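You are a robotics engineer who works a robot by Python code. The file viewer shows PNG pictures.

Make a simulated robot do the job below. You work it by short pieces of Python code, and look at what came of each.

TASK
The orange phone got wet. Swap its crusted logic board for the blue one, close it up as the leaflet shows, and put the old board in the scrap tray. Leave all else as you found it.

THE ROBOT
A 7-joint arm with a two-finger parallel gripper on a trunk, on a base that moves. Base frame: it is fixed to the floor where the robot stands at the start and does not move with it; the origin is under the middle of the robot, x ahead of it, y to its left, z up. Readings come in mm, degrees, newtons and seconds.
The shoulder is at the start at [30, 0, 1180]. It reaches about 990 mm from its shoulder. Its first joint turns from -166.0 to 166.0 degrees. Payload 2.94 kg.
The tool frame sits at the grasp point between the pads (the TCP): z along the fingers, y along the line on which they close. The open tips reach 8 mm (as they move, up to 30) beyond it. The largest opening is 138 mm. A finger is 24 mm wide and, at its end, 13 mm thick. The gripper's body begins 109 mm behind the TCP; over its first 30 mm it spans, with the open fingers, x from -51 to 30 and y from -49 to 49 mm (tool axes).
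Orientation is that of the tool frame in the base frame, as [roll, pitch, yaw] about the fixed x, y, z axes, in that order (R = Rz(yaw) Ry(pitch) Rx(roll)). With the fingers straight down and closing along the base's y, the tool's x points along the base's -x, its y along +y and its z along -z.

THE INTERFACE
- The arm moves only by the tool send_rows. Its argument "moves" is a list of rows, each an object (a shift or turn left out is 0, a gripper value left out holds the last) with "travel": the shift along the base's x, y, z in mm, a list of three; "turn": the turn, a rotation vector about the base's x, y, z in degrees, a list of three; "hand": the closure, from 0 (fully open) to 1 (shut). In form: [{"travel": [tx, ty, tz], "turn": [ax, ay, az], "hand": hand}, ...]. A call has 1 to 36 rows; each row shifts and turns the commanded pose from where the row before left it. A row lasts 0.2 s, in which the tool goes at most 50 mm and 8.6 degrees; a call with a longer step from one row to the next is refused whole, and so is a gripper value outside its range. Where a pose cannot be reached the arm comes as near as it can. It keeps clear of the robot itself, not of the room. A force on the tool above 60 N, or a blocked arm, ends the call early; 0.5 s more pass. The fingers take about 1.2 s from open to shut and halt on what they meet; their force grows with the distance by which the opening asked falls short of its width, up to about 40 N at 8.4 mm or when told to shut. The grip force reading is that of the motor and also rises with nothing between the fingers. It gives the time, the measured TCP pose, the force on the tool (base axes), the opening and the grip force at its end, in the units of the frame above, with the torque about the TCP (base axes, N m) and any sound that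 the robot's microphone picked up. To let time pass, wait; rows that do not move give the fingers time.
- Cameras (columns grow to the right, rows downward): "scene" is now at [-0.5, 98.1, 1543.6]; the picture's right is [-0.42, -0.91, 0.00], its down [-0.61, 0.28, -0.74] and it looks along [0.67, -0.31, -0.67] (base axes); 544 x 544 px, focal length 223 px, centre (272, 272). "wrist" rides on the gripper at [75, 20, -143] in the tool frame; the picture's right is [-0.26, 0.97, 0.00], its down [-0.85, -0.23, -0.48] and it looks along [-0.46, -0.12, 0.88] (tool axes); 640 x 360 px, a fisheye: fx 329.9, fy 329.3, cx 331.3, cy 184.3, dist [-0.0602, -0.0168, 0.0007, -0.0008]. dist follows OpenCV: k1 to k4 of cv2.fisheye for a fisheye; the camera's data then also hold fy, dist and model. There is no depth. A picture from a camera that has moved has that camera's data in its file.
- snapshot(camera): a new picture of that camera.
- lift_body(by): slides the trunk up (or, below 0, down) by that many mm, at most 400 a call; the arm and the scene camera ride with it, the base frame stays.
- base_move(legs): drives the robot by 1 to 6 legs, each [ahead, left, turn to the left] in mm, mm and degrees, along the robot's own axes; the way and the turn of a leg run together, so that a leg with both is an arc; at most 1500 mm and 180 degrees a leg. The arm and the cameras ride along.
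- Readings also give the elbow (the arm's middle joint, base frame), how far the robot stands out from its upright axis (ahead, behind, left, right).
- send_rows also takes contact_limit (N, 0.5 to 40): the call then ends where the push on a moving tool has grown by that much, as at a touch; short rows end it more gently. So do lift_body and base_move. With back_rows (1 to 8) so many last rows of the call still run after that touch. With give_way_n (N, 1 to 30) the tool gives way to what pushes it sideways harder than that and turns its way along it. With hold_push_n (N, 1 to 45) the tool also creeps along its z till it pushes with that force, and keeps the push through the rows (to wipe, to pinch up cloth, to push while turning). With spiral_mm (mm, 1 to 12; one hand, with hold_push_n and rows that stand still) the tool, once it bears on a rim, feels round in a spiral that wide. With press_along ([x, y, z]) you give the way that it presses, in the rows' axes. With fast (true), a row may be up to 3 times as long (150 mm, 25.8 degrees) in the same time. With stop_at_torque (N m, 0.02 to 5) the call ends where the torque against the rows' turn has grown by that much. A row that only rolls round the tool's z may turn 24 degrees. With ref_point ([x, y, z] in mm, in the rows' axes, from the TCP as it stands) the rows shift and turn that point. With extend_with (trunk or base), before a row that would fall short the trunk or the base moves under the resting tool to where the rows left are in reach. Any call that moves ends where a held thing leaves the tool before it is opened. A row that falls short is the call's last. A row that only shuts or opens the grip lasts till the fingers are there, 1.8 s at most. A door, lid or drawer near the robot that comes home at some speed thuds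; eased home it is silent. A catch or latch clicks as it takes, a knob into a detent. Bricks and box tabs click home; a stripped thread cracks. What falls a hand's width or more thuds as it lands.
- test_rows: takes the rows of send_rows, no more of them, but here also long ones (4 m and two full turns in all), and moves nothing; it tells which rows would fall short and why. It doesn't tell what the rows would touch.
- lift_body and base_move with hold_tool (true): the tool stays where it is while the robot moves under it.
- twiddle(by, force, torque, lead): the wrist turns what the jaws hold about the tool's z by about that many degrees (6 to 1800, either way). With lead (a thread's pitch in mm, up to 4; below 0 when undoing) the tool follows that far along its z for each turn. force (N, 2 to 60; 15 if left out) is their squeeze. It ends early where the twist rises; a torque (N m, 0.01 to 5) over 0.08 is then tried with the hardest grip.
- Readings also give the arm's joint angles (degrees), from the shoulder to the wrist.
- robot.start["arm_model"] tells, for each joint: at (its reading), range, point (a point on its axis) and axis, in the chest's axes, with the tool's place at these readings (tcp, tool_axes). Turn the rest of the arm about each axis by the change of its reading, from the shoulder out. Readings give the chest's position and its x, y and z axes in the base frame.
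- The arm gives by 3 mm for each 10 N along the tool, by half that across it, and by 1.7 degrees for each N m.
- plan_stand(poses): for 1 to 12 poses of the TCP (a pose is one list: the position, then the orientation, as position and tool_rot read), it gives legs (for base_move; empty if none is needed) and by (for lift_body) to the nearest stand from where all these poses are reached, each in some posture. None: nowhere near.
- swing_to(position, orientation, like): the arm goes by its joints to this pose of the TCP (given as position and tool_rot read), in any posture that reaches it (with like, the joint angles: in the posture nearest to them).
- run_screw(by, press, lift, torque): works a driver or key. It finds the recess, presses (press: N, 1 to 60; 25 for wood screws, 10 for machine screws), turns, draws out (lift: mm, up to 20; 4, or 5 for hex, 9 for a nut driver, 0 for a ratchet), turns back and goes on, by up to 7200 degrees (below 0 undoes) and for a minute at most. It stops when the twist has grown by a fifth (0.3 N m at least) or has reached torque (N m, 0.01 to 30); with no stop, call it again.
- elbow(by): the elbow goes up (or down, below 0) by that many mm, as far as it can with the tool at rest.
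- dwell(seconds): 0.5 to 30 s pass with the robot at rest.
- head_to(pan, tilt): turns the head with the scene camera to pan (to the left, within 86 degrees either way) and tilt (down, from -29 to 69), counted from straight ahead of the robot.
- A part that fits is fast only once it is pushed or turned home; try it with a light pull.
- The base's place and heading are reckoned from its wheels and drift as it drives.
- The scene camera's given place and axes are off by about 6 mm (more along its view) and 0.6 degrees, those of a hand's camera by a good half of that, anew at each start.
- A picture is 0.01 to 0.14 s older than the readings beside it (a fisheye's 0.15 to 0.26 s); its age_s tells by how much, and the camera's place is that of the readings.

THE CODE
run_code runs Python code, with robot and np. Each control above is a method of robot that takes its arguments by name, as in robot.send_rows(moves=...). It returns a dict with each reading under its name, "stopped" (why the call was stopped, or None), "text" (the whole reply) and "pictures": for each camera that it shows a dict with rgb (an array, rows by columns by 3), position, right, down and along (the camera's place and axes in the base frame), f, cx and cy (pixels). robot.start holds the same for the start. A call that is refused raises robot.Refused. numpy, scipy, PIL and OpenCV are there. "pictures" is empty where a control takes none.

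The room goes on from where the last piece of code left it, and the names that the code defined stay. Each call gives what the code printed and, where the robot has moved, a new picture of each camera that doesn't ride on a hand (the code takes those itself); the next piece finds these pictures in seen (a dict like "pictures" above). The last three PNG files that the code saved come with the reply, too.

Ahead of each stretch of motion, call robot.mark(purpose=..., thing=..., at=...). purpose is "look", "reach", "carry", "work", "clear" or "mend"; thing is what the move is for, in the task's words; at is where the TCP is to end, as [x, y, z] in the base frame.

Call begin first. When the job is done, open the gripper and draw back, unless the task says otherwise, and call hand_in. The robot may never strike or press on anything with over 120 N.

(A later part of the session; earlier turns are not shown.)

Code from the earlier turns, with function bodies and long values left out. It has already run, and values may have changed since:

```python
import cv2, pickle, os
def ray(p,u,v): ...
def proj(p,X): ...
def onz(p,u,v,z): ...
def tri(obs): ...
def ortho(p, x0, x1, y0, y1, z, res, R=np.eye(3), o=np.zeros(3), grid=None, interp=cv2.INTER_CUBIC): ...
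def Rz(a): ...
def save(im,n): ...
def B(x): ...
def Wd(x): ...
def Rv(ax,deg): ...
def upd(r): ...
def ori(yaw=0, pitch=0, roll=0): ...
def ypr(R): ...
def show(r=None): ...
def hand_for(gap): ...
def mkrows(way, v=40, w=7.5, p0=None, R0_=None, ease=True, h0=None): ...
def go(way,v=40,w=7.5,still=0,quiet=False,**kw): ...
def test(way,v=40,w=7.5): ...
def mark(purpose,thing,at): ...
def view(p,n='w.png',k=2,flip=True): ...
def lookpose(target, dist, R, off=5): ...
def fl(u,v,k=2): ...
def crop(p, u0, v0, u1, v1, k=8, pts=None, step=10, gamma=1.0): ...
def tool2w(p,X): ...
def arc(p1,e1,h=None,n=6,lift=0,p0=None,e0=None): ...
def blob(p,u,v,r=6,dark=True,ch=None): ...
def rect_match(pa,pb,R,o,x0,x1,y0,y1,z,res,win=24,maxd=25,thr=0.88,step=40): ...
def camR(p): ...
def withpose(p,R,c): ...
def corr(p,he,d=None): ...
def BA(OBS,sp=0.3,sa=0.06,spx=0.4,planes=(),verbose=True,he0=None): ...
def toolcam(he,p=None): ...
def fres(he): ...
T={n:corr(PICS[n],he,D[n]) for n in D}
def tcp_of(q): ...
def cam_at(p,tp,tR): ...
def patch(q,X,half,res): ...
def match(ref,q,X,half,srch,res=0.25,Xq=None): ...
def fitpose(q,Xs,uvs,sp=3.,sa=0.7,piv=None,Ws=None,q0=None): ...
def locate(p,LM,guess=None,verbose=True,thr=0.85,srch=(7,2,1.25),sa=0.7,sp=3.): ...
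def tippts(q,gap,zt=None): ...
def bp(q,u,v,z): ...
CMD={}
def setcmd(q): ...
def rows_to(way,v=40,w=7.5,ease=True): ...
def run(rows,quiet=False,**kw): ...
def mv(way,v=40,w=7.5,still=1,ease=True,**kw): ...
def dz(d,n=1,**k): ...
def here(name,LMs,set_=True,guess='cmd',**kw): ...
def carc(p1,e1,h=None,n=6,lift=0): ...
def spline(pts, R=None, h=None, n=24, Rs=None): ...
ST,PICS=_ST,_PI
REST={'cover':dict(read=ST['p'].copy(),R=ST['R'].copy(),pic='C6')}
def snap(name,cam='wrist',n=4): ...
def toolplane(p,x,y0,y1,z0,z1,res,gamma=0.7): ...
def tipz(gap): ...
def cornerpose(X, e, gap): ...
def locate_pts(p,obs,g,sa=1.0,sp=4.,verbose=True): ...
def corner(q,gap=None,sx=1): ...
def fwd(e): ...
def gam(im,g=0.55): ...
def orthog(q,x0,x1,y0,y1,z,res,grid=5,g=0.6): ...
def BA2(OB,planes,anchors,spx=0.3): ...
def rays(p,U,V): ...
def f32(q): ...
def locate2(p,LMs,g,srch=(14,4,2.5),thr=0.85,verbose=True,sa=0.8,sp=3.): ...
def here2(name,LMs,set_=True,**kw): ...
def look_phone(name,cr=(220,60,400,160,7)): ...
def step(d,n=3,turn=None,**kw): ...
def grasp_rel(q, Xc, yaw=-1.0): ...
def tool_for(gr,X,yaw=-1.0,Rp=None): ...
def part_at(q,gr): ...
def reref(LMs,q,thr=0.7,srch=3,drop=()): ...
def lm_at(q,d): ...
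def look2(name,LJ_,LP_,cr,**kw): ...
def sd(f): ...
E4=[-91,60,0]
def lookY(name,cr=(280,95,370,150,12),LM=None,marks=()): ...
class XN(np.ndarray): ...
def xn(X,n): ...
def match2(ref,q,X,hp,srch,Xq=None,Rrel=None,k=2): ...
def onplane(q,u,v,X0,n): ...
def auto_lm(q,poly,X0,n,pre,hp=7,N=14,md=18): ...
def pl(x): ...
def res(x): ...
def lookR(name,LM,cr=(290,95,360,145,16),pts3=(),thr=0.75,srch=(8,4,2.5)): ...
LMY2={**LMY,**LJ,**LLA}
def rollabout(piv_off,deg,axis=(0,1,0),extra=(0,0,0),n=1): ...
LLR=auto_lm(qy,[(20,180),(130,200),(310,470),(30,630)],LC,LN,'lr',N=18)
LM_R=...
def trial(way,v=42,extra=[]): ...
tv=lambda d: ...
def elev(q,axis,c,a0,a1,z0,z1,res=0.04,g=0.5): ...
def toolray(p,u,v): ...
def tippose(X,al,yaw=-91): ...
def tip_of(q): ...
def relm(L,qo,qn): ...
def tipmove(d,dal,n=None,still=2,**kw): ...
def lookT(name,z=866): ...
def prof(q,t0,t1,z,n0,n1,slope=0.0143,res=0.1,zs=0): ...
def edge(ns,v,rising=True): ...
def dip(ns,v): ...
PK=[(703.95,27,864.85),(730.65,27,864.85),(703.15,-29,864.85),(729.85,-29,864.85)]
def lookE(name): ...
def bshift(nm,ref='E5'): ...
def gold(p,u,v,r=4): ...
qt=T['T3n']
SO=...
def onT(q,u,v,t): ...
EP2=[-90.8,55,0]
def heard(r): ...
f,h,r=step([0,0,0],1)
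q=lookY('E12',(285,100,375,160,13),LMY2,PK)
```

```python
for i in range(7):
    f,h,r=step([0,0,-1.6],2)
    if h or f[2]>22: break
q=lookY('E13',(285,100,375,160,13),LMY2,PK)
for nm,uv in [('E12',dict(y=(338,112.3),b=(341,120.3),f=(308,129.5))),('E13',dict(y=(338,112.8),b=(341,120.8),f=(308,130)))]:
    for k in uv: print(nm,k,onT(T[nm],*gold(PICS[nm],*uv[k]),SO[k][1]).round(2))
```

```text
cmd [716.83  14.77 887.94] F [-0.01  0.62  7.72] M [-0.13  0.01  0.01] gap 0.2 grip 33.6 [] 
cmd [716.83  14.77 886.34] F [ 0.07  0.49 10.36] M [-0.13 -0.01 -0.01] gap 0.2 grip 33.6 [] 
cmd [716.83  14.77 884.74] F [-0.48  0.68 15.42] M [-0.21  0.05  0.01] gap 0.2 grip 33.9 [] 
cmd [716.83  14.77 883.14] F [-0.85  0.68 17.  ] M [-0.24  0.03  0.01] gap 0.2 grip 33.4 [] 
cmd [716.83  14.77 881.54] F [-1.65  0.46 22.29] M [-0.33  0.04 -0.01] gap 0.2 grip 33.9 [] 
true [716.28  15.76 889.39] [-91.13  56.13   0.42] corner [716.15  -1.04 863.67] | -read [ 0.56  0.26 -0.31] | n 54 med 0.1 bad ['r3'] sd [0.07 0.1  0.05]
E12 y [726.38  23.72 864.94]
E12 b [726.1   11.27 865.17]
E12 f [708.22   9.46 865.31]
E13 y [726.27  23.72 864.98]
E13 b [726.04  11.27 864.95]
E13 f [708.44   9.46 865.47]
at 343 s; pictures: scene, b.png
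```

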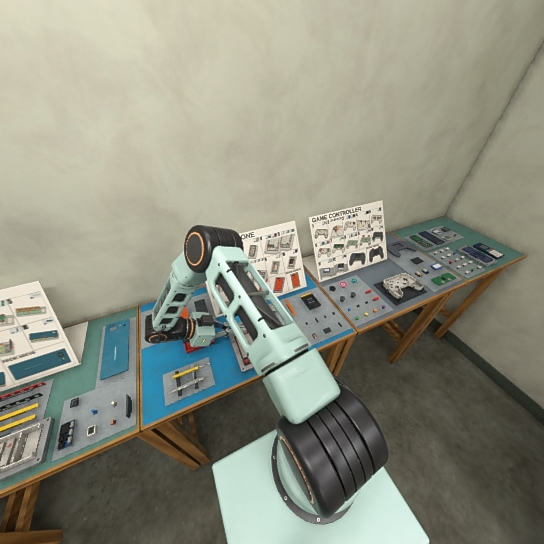

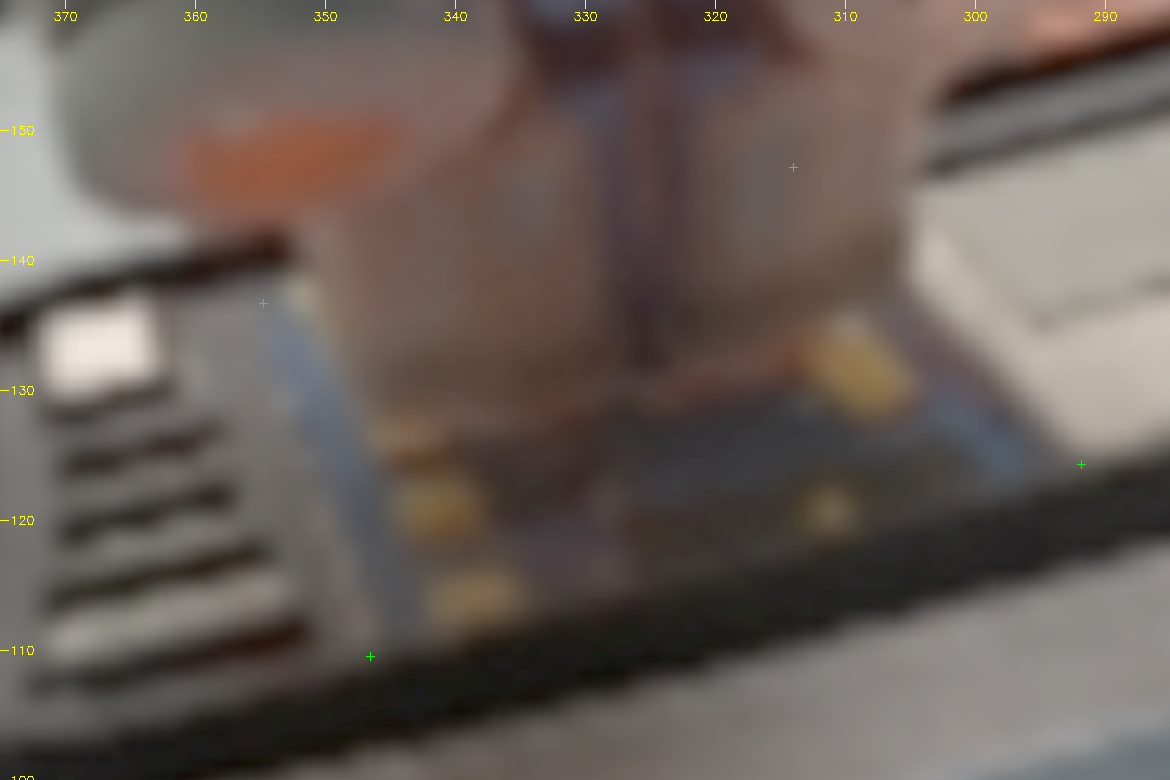

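```python
mark('clear','blue logic board',CMD['p']+[0,0,20])
run(dz(9,2),quiet=True)
CMD['p']=np.array([716.3,15.3,890.6])
mark('reach','white camera',REST['white']['true'])
tgt=T['Y13']['true_p']+[0,0,1.5]
mv(spline([CMD['p']+[0,0,16],tgt+[20,35,14],tgt],R=E4,h=hand_for(12.5)),v=35,still=3)
q=lookR('E14',{**LM_R,**LLR},srch=(8,4,2.5))
ims=[]
for nm in ['Y13','E14']:
    im,raw,a,z=elev(T[nm],'t',-28.3,738,690,857,870); ims.append(im)
    for n0,n1 in [(692,699),(704,709)]:
        m=(a>n0)&(a<n1); pr=raw[:,m].astype(float).mean((1,2))
        print(nm,n0,' '.join('%d'%v for v in pr[(z<867)&(z>861)][::5]))
save(np.vstack(ims),'a.png'); save(crop(PICS['E14'],400,0,560,65,8,gamma=0.5),'b.png')
```

```text
t 345.5 p [656.82 -93.84 899.4 ] ypr [-90.6  59.9  -0.3] F [-0.43 -0.32  0.3 ] M [0.03 0.01 0.  ] gap 13.0 grip 0.1 stop None
    ['mean force: [0.18, 0.26, 0.02]', "joints allow a turn about the tool's z of: [210.0, -170.0]"]
    cmd [656.2  -92.15 898.07] [-91.  60.  -0.] est [656.78 -92.97 899.87]
true [655.47 -91.47 897.83] [-90.79  60.26  -0.4 ] corner [ 654.99 -111.15  872.76] | -read [-1.35  2.37 -1.57] | n 33 med 0.14 bad [] sd [0.12 0.29 0.13]
Y13 692 37 45 52 57 59 60 61 61 62 63 64 65 64 60 51 39 26 16 10 7 8 16 32 55 78 98 110 115 117 116
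Y13 704 59 59 59 60 61 62 64 66 68 68 65 57 44 30 21 22 32 46 59 68 72 73 73 74 74 74 73 72 72 74
E14 692 44 50 54 56 57 58 59 60 61 62 62 61 57 48 37 24 15 9 6 8 15 31 52 75 94 107 112 113 112 112
E14 704 60 62 65 67 69 70 71 73 75 76 76 76 75 76 80 85 88 88 86 83 81 78 77 75 74 72 70 68 66 65
at 346 s; pictures: scene, a.png, b.png
```

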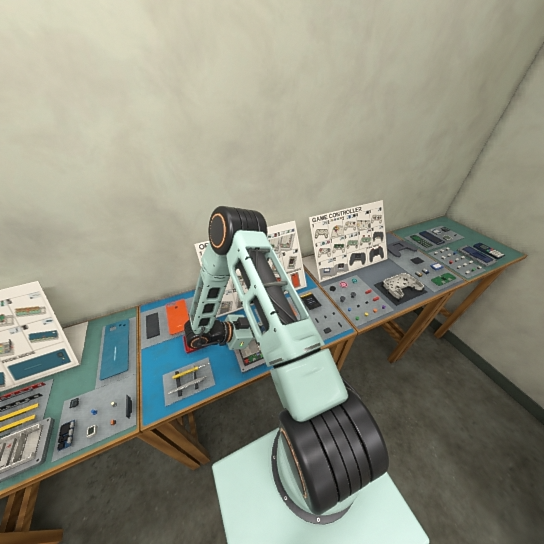

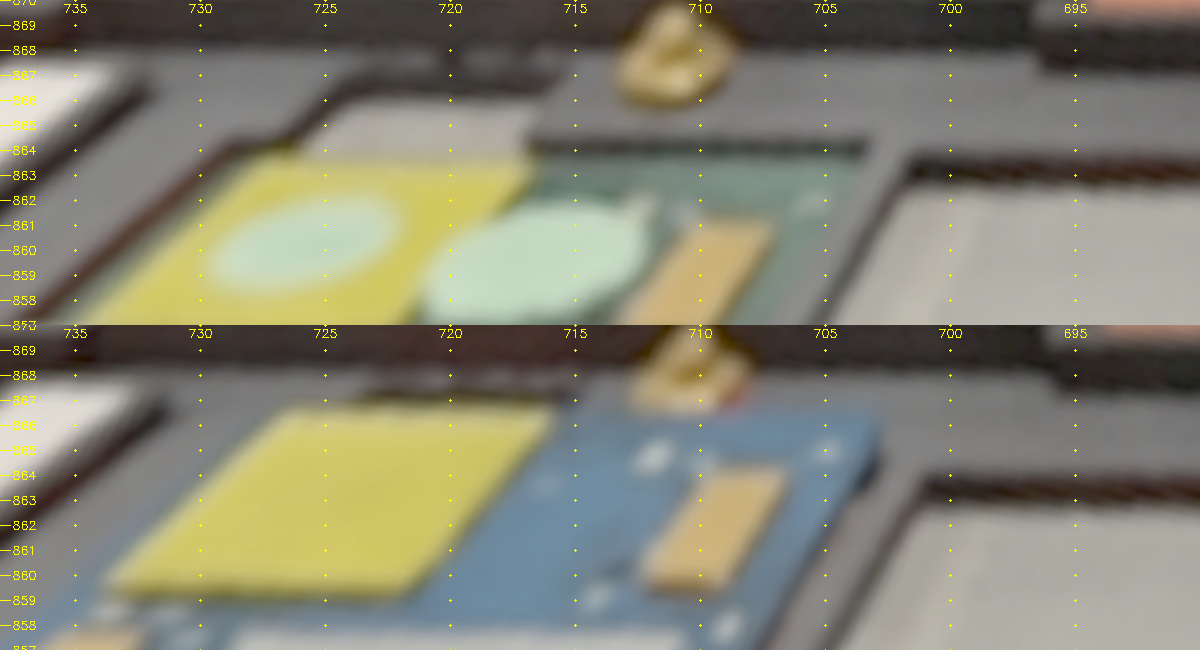

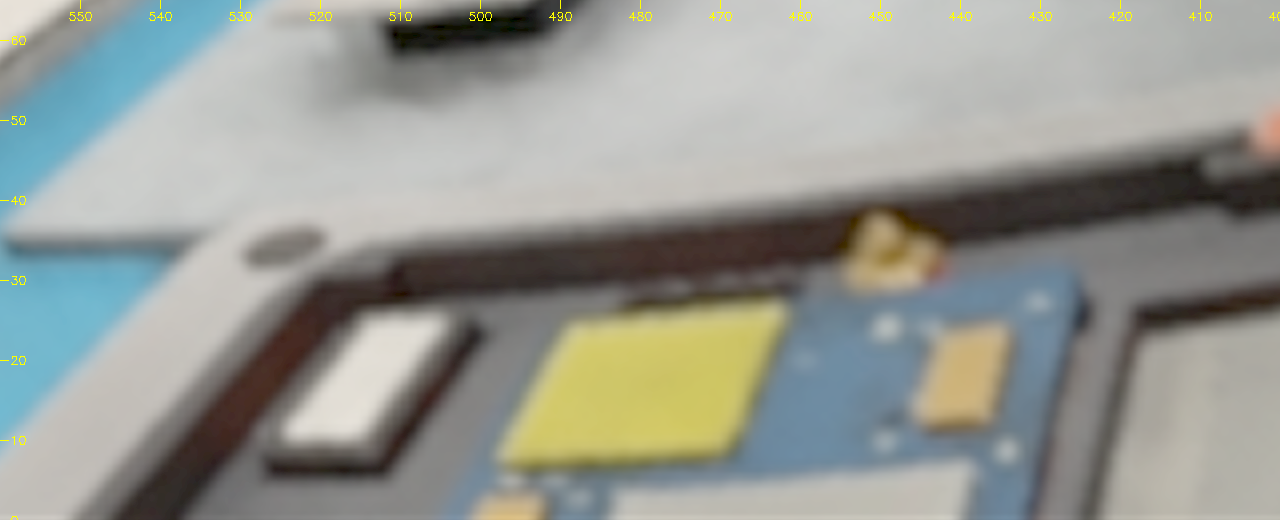

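```python
def yel(p,u,v,r):
    im=p['rgb'].astype(float); w=np.minimum(im[...,0],im[...,1])-im[...,2]
    U,V=np.meshgrid(np.arange(int(u)-r,int(u)+r+2),np.arange(max(int(v)-r,0),int(v)+r+2)); W=w[V,U]; m=(W>0.55*np.percentile(W,97)).astype(np.uint8)
    n,lab=cv2.connectedComponents(m); k=lab[np.argmin(np.abs(V[:,0]-v)),np.argmin(np.abs(U[0]-u))]; m=lab==k
    return U[m].mean(),V[m].mean()
b1=gold(PICS['E14'],440,18,9); b2=gold(PICS['E11'],320.2,143,4)
X,e=tri([(T['E14'],*b1),(T['E11'],*b2)]); print('new bat socket',B(X),e)
y1=yel(PICS['E14'],479,17,22); y2=yel(PICS['E11'],342.5,139,12)
X,e=tri([(T['E14'],*y1),(T['E11'],*y2)]); print('new yellow',B(X),e,y1,y2)
o1=gold(PICS['Y13'],436,11.5,9); uv=proj(T['F1'],Wd(np.array([705.8,-19.5,864.5]))); o2=gold(PICS['F1'],*uv,6)
uv=proj(T['H9'],Wd(np.array([706.3,-19.5,864.5]))); o3=gold(PICS['H9'],*uv,8)
X,e=tri([(T['Y13'],*o1),(T['F1'],*o2)]); print('old bat socket',B(X),e)
X,e=tri([(T['Y13'],*o1),(T['H9'],*o3)]); print('old bat socket',B(X),e)
save(np.vstack([orthog(T[nm],695,745,-45,0,z,0.1,grid=5,g=0.6) for nm,z in [('E14',864.85)]]+[orthog(T['Y13'],695,745,-45,0,864.85,0.1,grid=5,g=0.6)]),'a.png')
```

```text
new bat socket [707.43 -22.96 864.52] [0.2, 0.1]
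new yellow [722.53 -24.87 864.86] [0.4, 0.2] (np.float64(479.32008830022073), np.float64(16.443708609271525)) (np.float64(342.1573033707865), np.float64(138.56179775280899))
old bat socket [706.19 -18.82 864.32] [1.7, 1.0]
old bat socket [707.21 -20.15 863.37] [0.5, 0.3]
at 346 s; pictures: a.png
```

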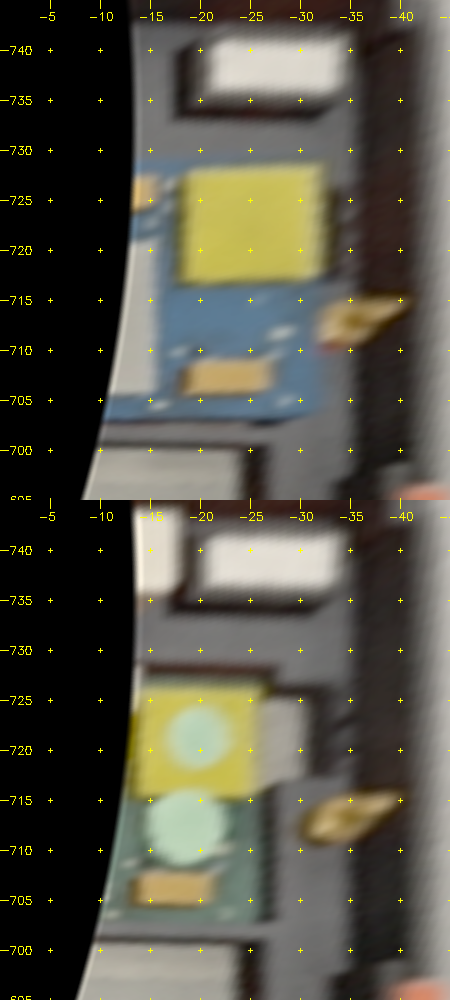

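```python
setcmd(q)
mark('mend','blue logic board',cornerpose((716.8,-4,864.3),EP2,0))
tgt=cornerpose((716.8,-6,869.5),EP2,0)
mv(spline([CMD['p']+[10,20,16],tgt+[0,-10,14],tgt],R=EP2,h=1.0),v=35,still=3)
q=lookY('E15',(285,95,375,155,13),LMY2,PK)
setcmd(q)
d=np.array([716.8,-5,864.3])-corner(q); print(d)
run([tv([0.75*d[0],0,-2.5])],quiet=True)
r=run(dz(-6,8),contact_limit=2,quiet=True); print(r['stopped'],ST['f'],heard(r))
f,h,r=step([0,0,-0.4],1)
q=lookY('E16',(285,100,375,160,13),LMY2,PK)
```

```text
t 347.2 p [718.7    9.96 895.1 ] ypr [-90.4  54.7   0.1] F [-0.33 -0.71  0.3 ] M [-0.01 -0.01 -0.01] gap 0.0 grip 30.8 stop None
    ['mean force: [0.25, 0.47, -0.17]', "joints allow a turn about the tool's z of: [210.0, -160.0]"]
    cmd [717.03  10.27 895.54] [-90.8  55.    0. ] est [717.35  12.33 893.53]
true [717.97  10.29 895.01] [-90.97  54.88   0.21] corner [717.79  -5.93 868.94] | -read [-0.73  0.32 -0.09] | n 53 med 0.13 bad ['r1', 'r3'] sd [0.06 0.11 0.07]
[-0.99  0.93 -4.64]
stopped in row 5: the force on the tool changed by as much as was asked; the commanded pose now lies on the row's line, as far along as the tool got [0.05 0.22 0.8 ] []
cmd [716.53  10.23 890.11] F [ 0.4  -0.15  0.25] M [ 0.02 -0.    0.02] gap 0.0 grip 34.0 [] 
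true [717.71   9.51 890.71] [-90.94  54.81   0.25] corner [717.56  -6.67 864.61] | -read [ 0.44 -0.39  0.01] | n 53 med 0.11 bad ['r3'] sd [0.06 0.1  0.06]
at 350 s; pictures: scene, b.png
```

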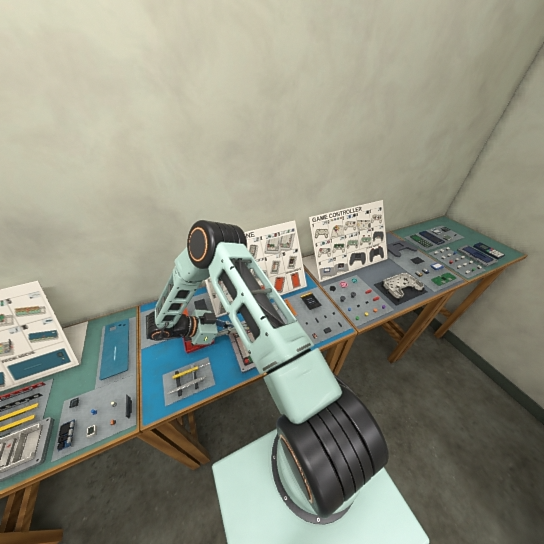

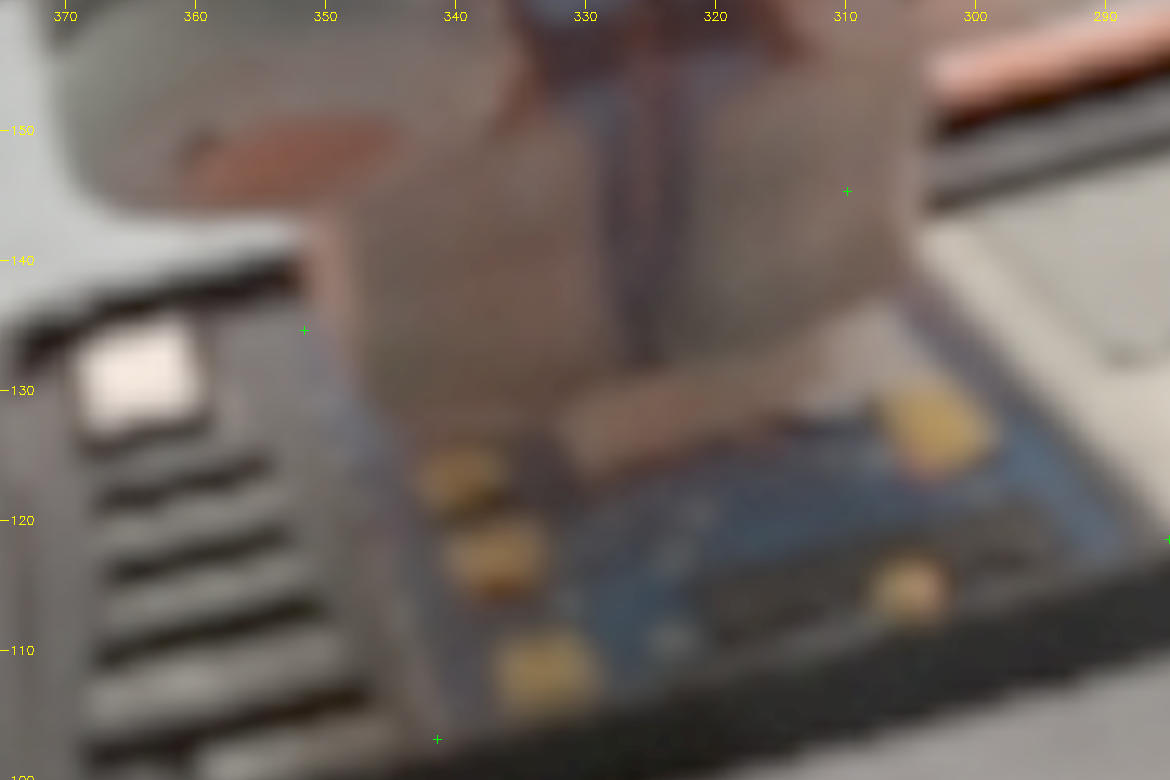

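```python
f,h,r=step([-0.4,0,-0.9],1)
for i in range(4):
    f,h,r=step([0,1.2,-0.4 if f[2]<2 else 0],1)
    if h: break
q=lookY('E17',(285,100,375,160,13),LMY2,PK)
for nm,uv in [('E16',dict(y=(332.7,108.3),b=(337,116.7),f=(303,127)))]:
    for k in uv:
        X=onT(T[nm],*gold(PICS[nm],*uv[k]),SO[k][1]); u,v=proj(q,Wd(X)); print(k,X.round(2),onT(q,*gold(PICS['E17'],u,v-1),SO[k][1]).round(2))
```

```text
cmd [716.13  10.23 889.21] F [1.1  1.3  2.55] M [-0.03 -0.02  0.  ] gap 0.0 grip 34.0 [] 
cmd [716.13  11.43 889.21] F [ 0.43 -0.91  2.81] M [-0.07 -0.02  0.01] gap 0.0 grip 33.8 [] 
cmd [716.13  12.63 889.21] F [ 0.57 -0.08  1.25] M [-0.02  0.   -0.02] gap 0.0 grip 31.5 [] 
cmd [716.13  13.83 888.81] F [ 0.16 -0.21  0.56] M [-0.02  0.01  0.01] gap 0.0 grip 33.3 [] 
cmd [716.13  15.03 888.41] F [-0.25 -0.74  2.09] M [-0.09 -0.   -0.02] gap 0.0 grip 34.0 [] 
true [717.06  13.34 889.48] [-90.95  54.92   0.22] corner [716.9   -2.9  863.41] | -read [-0.81  0.18  0.18] | n 52 med 0.1 bad ['r3'] sd [0.06 0.1  0.06]
y [726.35  23.72 865.04] [725.67  23.72 864.62]
b [726.16  11.27 865.32] [725.32  11.27 863.44]
f [708.23   9.46 865.42] [706.98   9.46 863.76]
at 353 s; pictures: scene, b.png
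```

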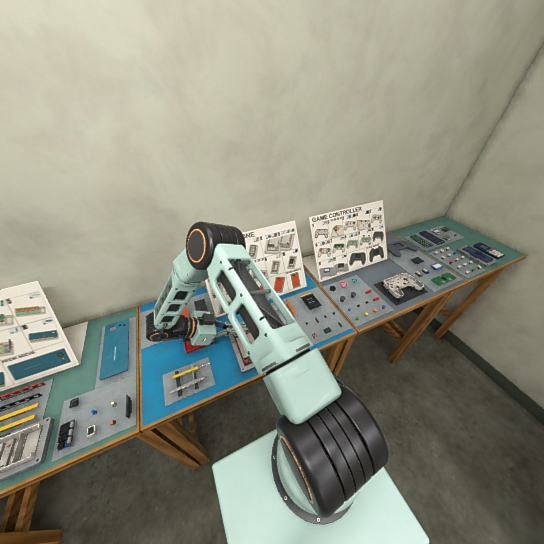

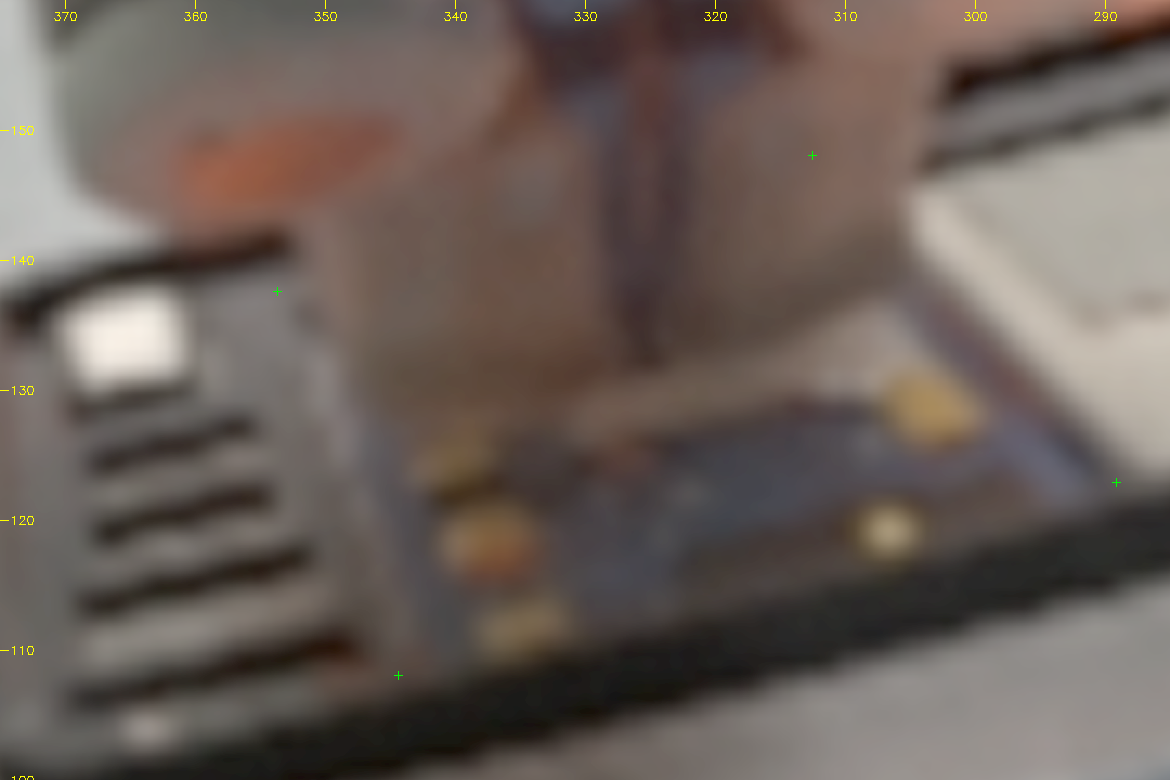

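```python
import dis,io
def sd(f):
    out=[]
    for i in dis.get_instructions(f):
        if i.opname in('RESUME','PUSH_NULL','PRECALL','CACHE','POP_TOP','COPY_FREE_VARS','MAKE_CELL'): continue
        a=i.argrepr.replace('NULL + ','').replace('NULL|self + ','')
        if i.opname.startswith('LOAD'): out.append(a[:40])
        elif i.opname.startswith('STORE'): out.append('=>'+a+';')
        elif i.opname=='BINARY_OP': out.append('('+a+')')
        elif i.opname.startswith('CALL'): out.append('CALL')
        elif i.opname=='BINARY_SUBSCR': out.append('[]')
        else: out.append(i.opname.lower()[:8]+(':'+a if a else ''))
    print('##',f.__name__,' '.join(out))
for f in [setcmd,run,step,dz,tv,mv,rows_to,snap,corner,cornerpose,lookY,lookR,hand_for,mark,spline]: sd(f)
```

```text
## setcmd q 'true_p' [] copy + NULL|self CALL CMD 'p' =>; q 'true_R' [] copy + NULL|self CALL CMD 'R' =>; q 'true_p' [] q 'tp' [] (-) CMD 'dp' =>; q 'true_R' [] q 'tR' [] T (@) CMD 'dR' =>; return_c:None
## run rows to_bool extended pop_jump:to L5 rows None 36 binary_s =>part; upd + NULL robot send_rows () 'moves' part build_ma kw dict_mer CALL CALL =>r, rows; 36 None binary_s =>rows; r 'stopped' [] to_bool pop_jump:to L2 ST 'p' [] CMD 'dp' [] (+) CMD 'p' =>; CMD 'dR' [] ST 'R' [] (@) CMD 'R' =>; jump_for:to L5 part get_iter for_iter:to L4 =>row; CMD 'p' [] B + NULL row get + NULL|self 'travel' build_li (0, 0, 0) list_ext CALL CALL (+) CMD 'p' =>; Rot from_rotvec + NULL|self np radians + NULL|self B + NULL row get + NULL|self 'turn' build_li (0, 0, 0) list_ext CALL CALL CALL CALL as_matrix + NULL|self CALL CMD 'R' [] (@) CMD 'R' =>; jump_bac:to L3 end_for rows to_bool pop_jump:to L5 extended jump_bac:to L1 quiet to_bool pop_jump:to L6 show + NULL r CALL print + NULL '    cmd' CMD 'p' [] ypr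 + NULL CMD 'R' [] CALL 'est' ST 'p' [] CMD 'dp' [] (+) CALL r return_v
## step range + NULL n CALL get_iter _ swap build_li swap get_iter for_iter:to L4 =>_; 'travel' list + NULL Wd + NULL np array + NULL|self d float CALL n (/) CALL CALL build_ma turn pop_jump:to L2 'turn' list + NULL Wd + NULL np array + NULL|self turn float CALL n (/) CALL CALL build_ma jump_for:to L3 build_ma dict_upd list_app jump_bac:to L1 end_for swap =>_; build_ma build_ma build_li (+) =>rows; run + NULL rows build_tu 'quiet' True build_ma kw dict_mer CALL =>r, r; 'text' [] split + NULL|self '\n' CALL get_iter l swap build_li swap get_iter for_iter:to L7 =>l, l; startswith + NULL|self 'mean force' CALL to_bool pop_jump:to L6 jump_bac:to L5 l list_app jump_bac:to L5 end_for =>mf; =>l; mf to_bool pop_jump:to L8 B + NULL eval + NULL mf 0 [] split + NULL|self ':' CALL 1 [] CALL CALL jump_for:to L9 ST 'f' [] =>f, r; 'text' [] split + NULL|self '\n' CALL get_iter l swap build_li swap get_iter for_iter:to L12 =>l, l; startswith + NULL|self 'heard' CALL to_bool pop_jump:to L11 jump_bac:to L10 l list_app jump_bac:to L10 end_for =>hd; =>l; print + NULL 'cmd' CMD 'p' [] 'F' f 'M' B + NULL r 'moment' [] CALL 'gap' r 'finger_gap' [] 'grip' r 'gripper_force' [] hd, r 'stopped' [] copy to_bool pop_jump:to L13 '' CALL f bool + NULL hd CALL r build_tu return_v swap swap =>_; reraise swap swap =>l; reraise swap swap =>l; reraise
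## dz range + NULL n CALL get_iter _ swap build_li swap get_iter for_iter:to L2 =>_; dict + NULL () 'travel' 0 0 d, n (/) build_li build_ma k dict_mer CALL list_app jump_bac:to L1 end_for swap =>_; return_v swap swap =>_; reraise
## <lambda> dict + NULL list + NULL Wd + NULL np array + NULL|self d float CALL CALL CALL ('travel',) CALL return_v
## mv run + NULL rows_to + NULL way, v w, ease CALL range + NULL still CALL get_iter _ swap build_li swap get_iter for_iter:to L2 =>_; build_ma list_app jump_bac:to L1 end_for swap =>_; (+) build_tu build_ma kw dict_mer CALL return_v swap swap =>_; reraise
## rows_to mkrows + NULL way, v w CMD 'p' [] CMD 'R' [] ease ('p0', 'R0_', 'ease') CALL return_v
## snap range + NULL n CALL get_iter _ swap build_li swap get_iter for_iter:to L2 =>_; robot snapshot + NULL|self cam ('camera',) CALL 'pictures' [] cam [] list_app jump_bac:to L1 end_for =>ps; =>_; dict + NULL ps -1 [] CALL =>p; np clip + NULL|self np mean + NULL|self ps, n 2 compare_:bool(>) pop_jump:to L3 1 jump_for:to L4 0 None binary_s get_iter x swap build_li swap get_iter for_iter:to L6 =>x, x; 'rgb' [] astype + NULL|self float CALL list_app jump_bac:to L5 end_for swap =>x; 0 CALL 0.5 (+) 0 255 CALL astype + NULL|self np uint8 CALL p 'rgb' =>; ST 'p' [] copy + NULL|self CALL p 'tp' =>; ST 'R' [] copy + NULL|self CALL p 'tR' =>; ST 'r' [] 'finger_gap' [] p 'gap' =>; p PICS name =>; pickle dump + NULL|self p open + NULL 'pic_' name (+) '.pkl' (+) 'wb' CALL CALL p return_v swap swap =>_; reraise swap swap =>x; reraise
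## corner gap pop_jump:to L1 q 'gap' [] jump_for:to L2 gap =>gap, q; 'true_p' [] q 'true_R' [] np array + NULL|self 12 sx (*) 0 tipz + NULL gap CALL build_li CALL (@) (+) return_v
## cornerpose ori + NULL e CALL =>R, e; 1 [] 0 compare_:bool(>=) pop_jump:to L1 1 jump_for:to L2 -1 =>sx; np array + NULL|self X float CALL R np array + NULL|self sx 12 (*) 0 tipz + NULL gap CALL build_li CALL (@) (-) return_v
## lookY snap + NULL name CALL =>p; cam_at + NULL p ST 'p' [] CMD 'dp' [] (+) CMD 'dR' [] ST 'R' [] (@) CALL =>g; locate2 + NULL p, LM copy to_bool pop_jump:to L1 LJ g 0.8 ('thr',) CALL =>q, q; T name =>; marks get_iter x swap build_li swap get_iter for_iter:to L3 =>x; proj + NULL q Wd + NULL np array + NULL|self x CALL CALL CALL list_app jump_bac:to L2 end_for =>pts; =>x; save + NULL crop + NULL p build_li cr list_ext CALL pts 0.6 ('pts', 'gamma') build_co CALL 'b.png' CALL q return_v swap swap =>x; reraise
## lookR snap + NULL name CALL =>p; cam_at + NULL p ST 'p' [] CMD 'dp' [] (+) CMD 'dR' [] ST 'R' [] (@) CALL =>g; locate2 + NULL p, LM g, thr srch ('thr', 'srch') CALL =>q, q; T name =>; save + NULL crop + NULL p build_li cr list_ext CALL pts3 get_iter x swap build_li swap get_iter for_iter:to L2 =>x; proj + NULL q Wd + NULL np array + NULL|self x CALL CALL CALL list_app jump_bac:to L1 end_for swap =>x; 0.6 ('pts', 'gamma') build_co CALL 'b.png' CALL q return_v swap swap =>x; reraise
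## hand_for float + NULL np clip + NULL|self 1 gap 138.0 (/) (-) 0 1 CALL CALL return_v
## mark robot mark + NULL|self purpose, thing Wd + NULL at CALL get_iter x swap build_li swap get_iter for_iter:to L2 =>x; round + NULL float + NULL x CALL 1 CALL list_app jump_bac:to L1 end_for swap =>x; ('purpose', 'thing', 'at') CALL return_c:None swap swap =>x; reraise
## spline 0 ('comb',) import_n:scipy.special import_f:comb =>comb; np array + NULL|self CMD 'p' [] build_li pts get_iter x swap build_li swap get_iter for_iter:to L2 =>x; list + NULL x CALL list_app jump_bac:to L1 end_for swap =>x; (+) float CALL =>P; len + NULL P CALL 1 (-) =>k; ypr + NULL CMD 'R' [] CALL =>e0, R; pop_jump:to L3 e0 jump_for:to L4 np array + NULL|self R float CALL =>e1; build_li =>out; np linspace + NULL|self 0 1 n 1 (+) CALL 1 None binary_s get_iter for_iter:to L10 =>u; np array + NULL|self range + NULL k 1 (+) CALL get_iter i swap build_li swap get_iter for_iter:to L7 =>i, comb; k, i CALL u, i (**) (*) 1 u (-) k, i (-) (**) (*) list_app jump_bac:to L6 end_for swap =>i; CALL =>b; np clip + NULL|self u 0.08 (-) 0.8 (/) 0 1 CALL =>s_; out append + NULL|self b, P (@) ori + NULL e0, e1 e0 (-) s_ (*) (+) CALL u 0.15 compare_:bool(>) pop_jump:to L8 h jump_for:to L9 None build_tu CALL jump_bac:to L5 end_for out return_v swap swap =>x; reraise swap swap =>i; reraise
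at 353 s; pictures: none, as the robot has not moved
```

```python
print(list(PICS.keys()))
from PIL import Image
for nm in ['L1','L2']:
    p=PICS[nm]; Image.fromarray(p['rgb'][::-1,::-1]).resize((1280,720),Image.LANCZOS).save(nm+'.png')
view(PICS['E17'],'w.png')
```

```text
['L1', 'L2', 'P1', 'P1b', 'W1', 'P2', 'W0', 'C1', 'C2', 'C3', 'C4', 'C5', 'C6', 'C7', 'O1', 'O2', 'S1', 'S2', 'S3', 'S4', 'S5', 'S6', 'S7', 'S8', 'SC1', 'S9', 'S10', 'S11', 'S12', 'S13', 'S14', 'S15', 'S16', 'A1', 'A2', 'A3', 'A4', 'A5', 'A6', 'A7', 'A8', 'A9', 'A10', 'A11', 'A12', 'A13', 'A14', 'A15', 'A16', 'A17', 'B1', 'B2', 'B3', 'B4', 'B5', 'B6', 'B7', 'B8', 'B9', 'B10', 'F1', 'F2', 'F3', 'F4', 'F5', 'F6', 'F7', 'SC2', 'Y1', 'Y2', 'Y3', 'Y4', 'Y5', 'Y6', 'Y7', 'Y7b', 'Y8', 'Y9', 'Y10', 'Y11', 'Y12', 'Y13', 'U1', 'U2', 'U3', 'U4', 'U5', 'U6', 'U7', 'U8', 'U9', 'U10', 'U11', 'R1', 'R2', 'R3', 'R4', 'R5', 'R6', 'R7', 'R8', 'R9', 'H1', 'H2', 'H3', 'H4', 'H5', 'H6', 'H7', 'H8', 'H9', 'H10', 'H11', 'H12', 'H13', 'H14', 'T1', 'T2', 'T3', 'T4', 'T5', 'T6', 'T6b', 'SC3', 'T7', 'T8', 'T9', 'T10', 'T11', 'T12', 'T13', 'T14', 'T15', 'T16', 'D1', 'D2', 'D3', 'D4', 'E1', 'E2', 'E3', 'E4', 'E5', 'E6', 'E7', 'E8', 'E9', 'E10', 'E11', 'E12', 'E13', 'E14', 'E15', 'E16', 'E17']
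at 353 s; pictures: L1.png, L2.png, w.png
```

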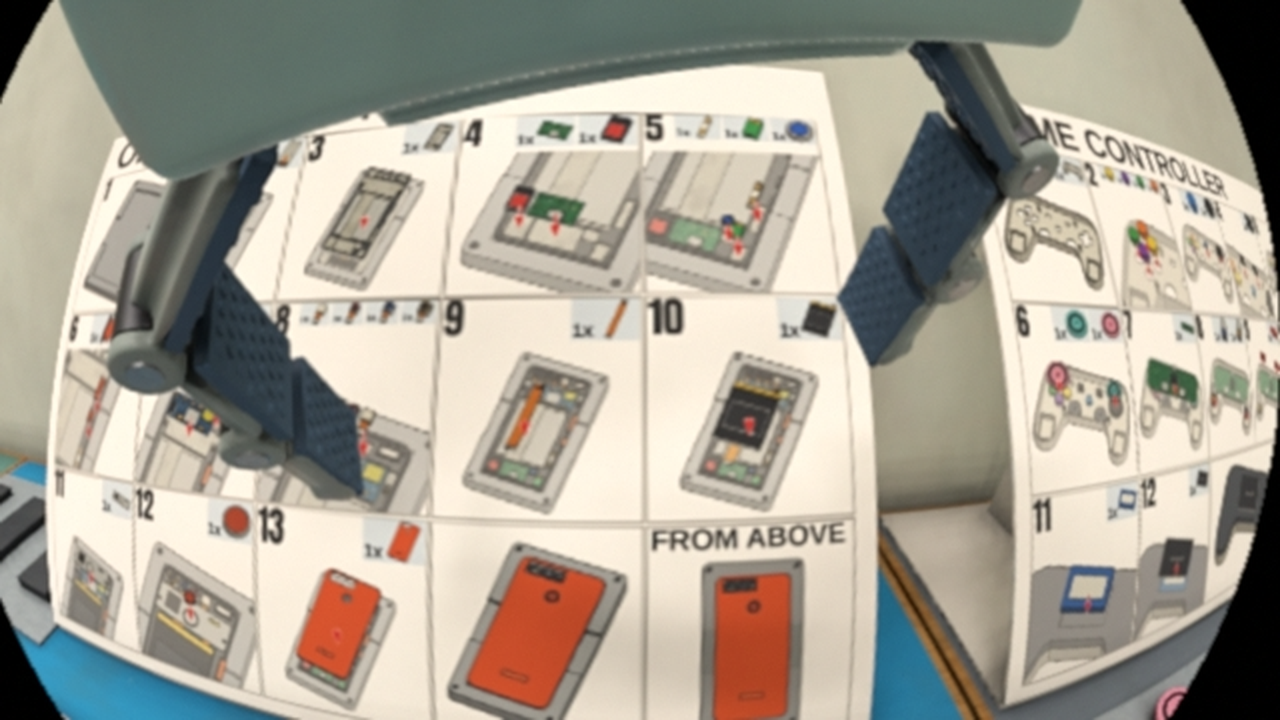

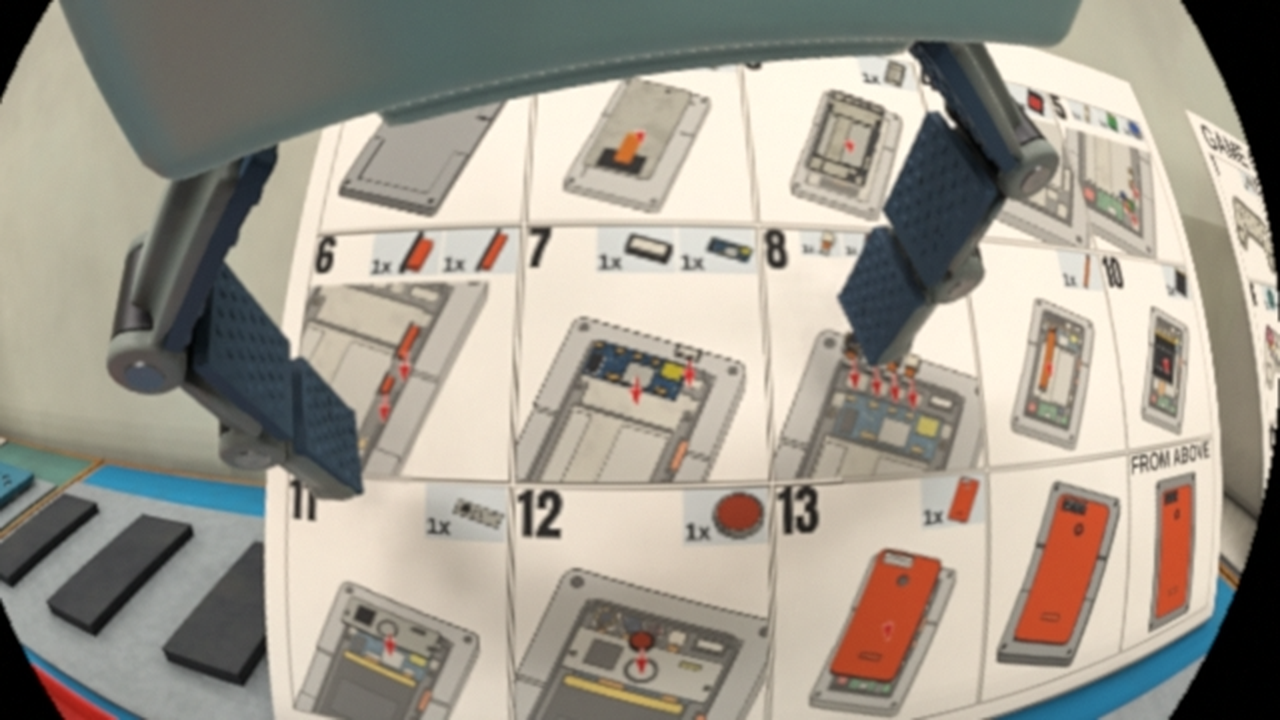

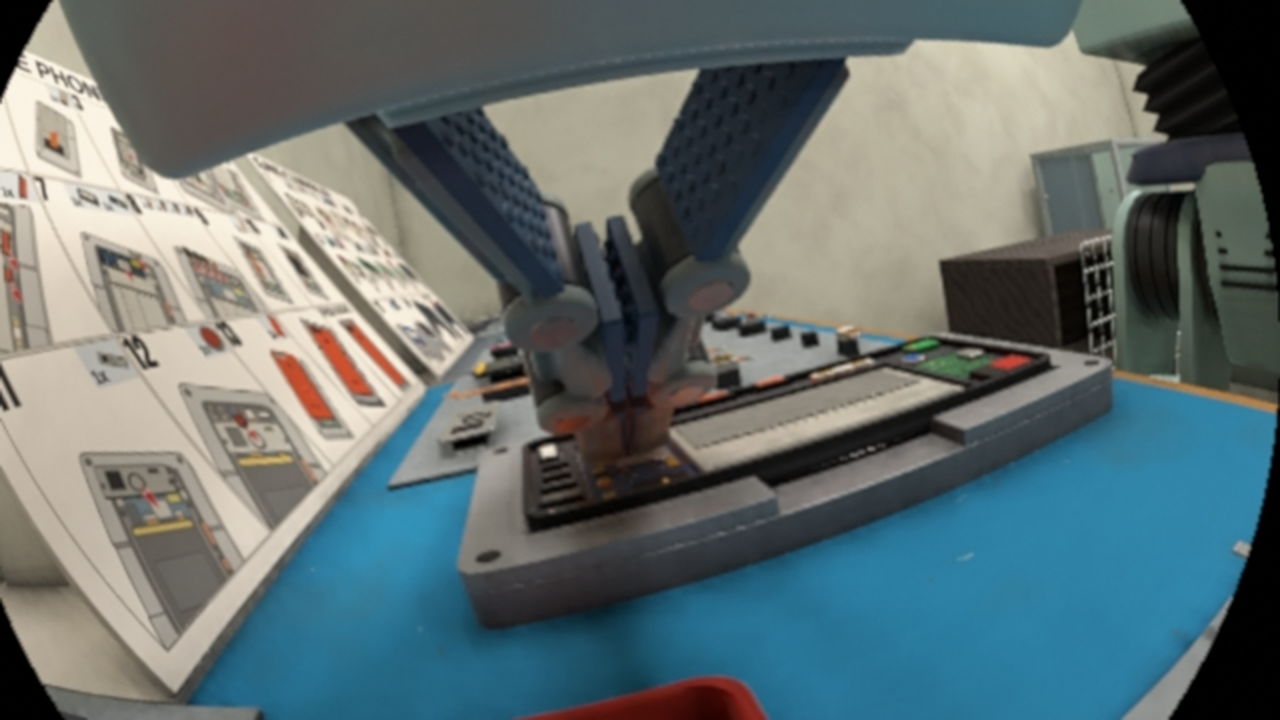

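```python
mark('work','blue logic board',CMD['p']+[0,0,-5])
f,h,r=step([0,0,-3.0],n=3)
f,h,r=step([0,0,-2.5],n=3)
print(r['text'])
```

```text
cmd [716.13  15.03 885.41] F [ 0.02 -0.37  7.72] M [-0.14 -0.01  0.07] gap 0.0 grip 33.5 [] 
cmd [716.13  15.03 882.91] F [ 1.57 -0.85 13.3 ] M [-0.21 -0.02  0.  ] gap 0.0 grip 33.5 [] 
time_s: 355.5
position: [696.3, -166.8, 890.4]
tool_rot: [179.6, 55.3, 74.8]
wrist_force: [1.3, -0.2, 13.8]
mean force: [1.31, -1.22, 13.3]
moment: [-0.21, 0.03, 0.0]
finger_gap: 0.0
gripper_force: 33.5
joint angles: [-4.8, 69.8, 30.8, 94.9, 105.0, -87.6, -9.6]
elbow: [618.8, -110.7, 1325.9]
joints allow a turn about the tool's z of: [210.0, -160.0]
trunk travel left (down, up): [-449.0, 4.0]
robot x, y, heading: [243.8, -55.5, -14.7]
stands out: [515.0, 283.0, 287.0, 283.0]
chest position: [242.1, -58.5, 1229.2]
chest axes: [[0.9674, -0.2533, 0.0009], [0.2533, 0.9674, 0.0001], [-0.0009, 0.0002, 1.0]]
head pan, tilt: [-24.9, 42.4]
at 356 s; pictures: scene
```

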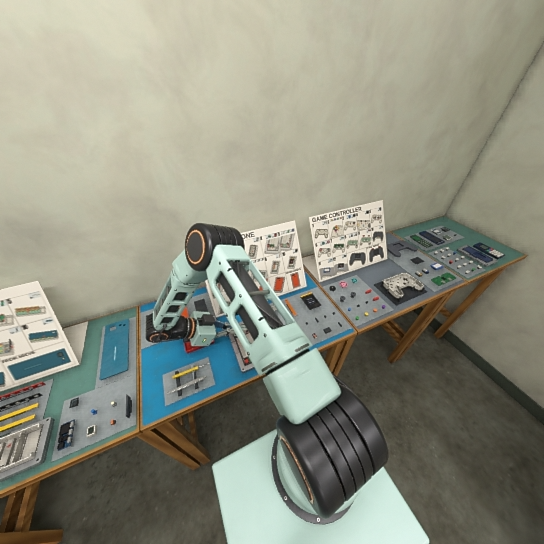

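```python
f,h,r=step([0,0,-4.0],n=3)
q=lookY('E18',cr=(255,95,400,175,8),LM=LMY2)
print(corner(q))
view(PICS['E18'],'w.png')
```

```text
cmd [716.13  15.03 878.91] F [-0.72  0.06 23.27] M [-0.35  0.05  0.04] gap 0.0 grip 33.6 [] 
true [716.77  14.29 888.61] [-91.36  55.88   0.73] corner [716.74  -2.38 862.83] | -read [ 0.94  1.25 -1.49] | n 54 med 0.1 bad ['r3'] sd [0.06 0.1  0.05]
[716.74  -2.38 862.83]
at 357 s; pictures: scene, b.png, w.png
```

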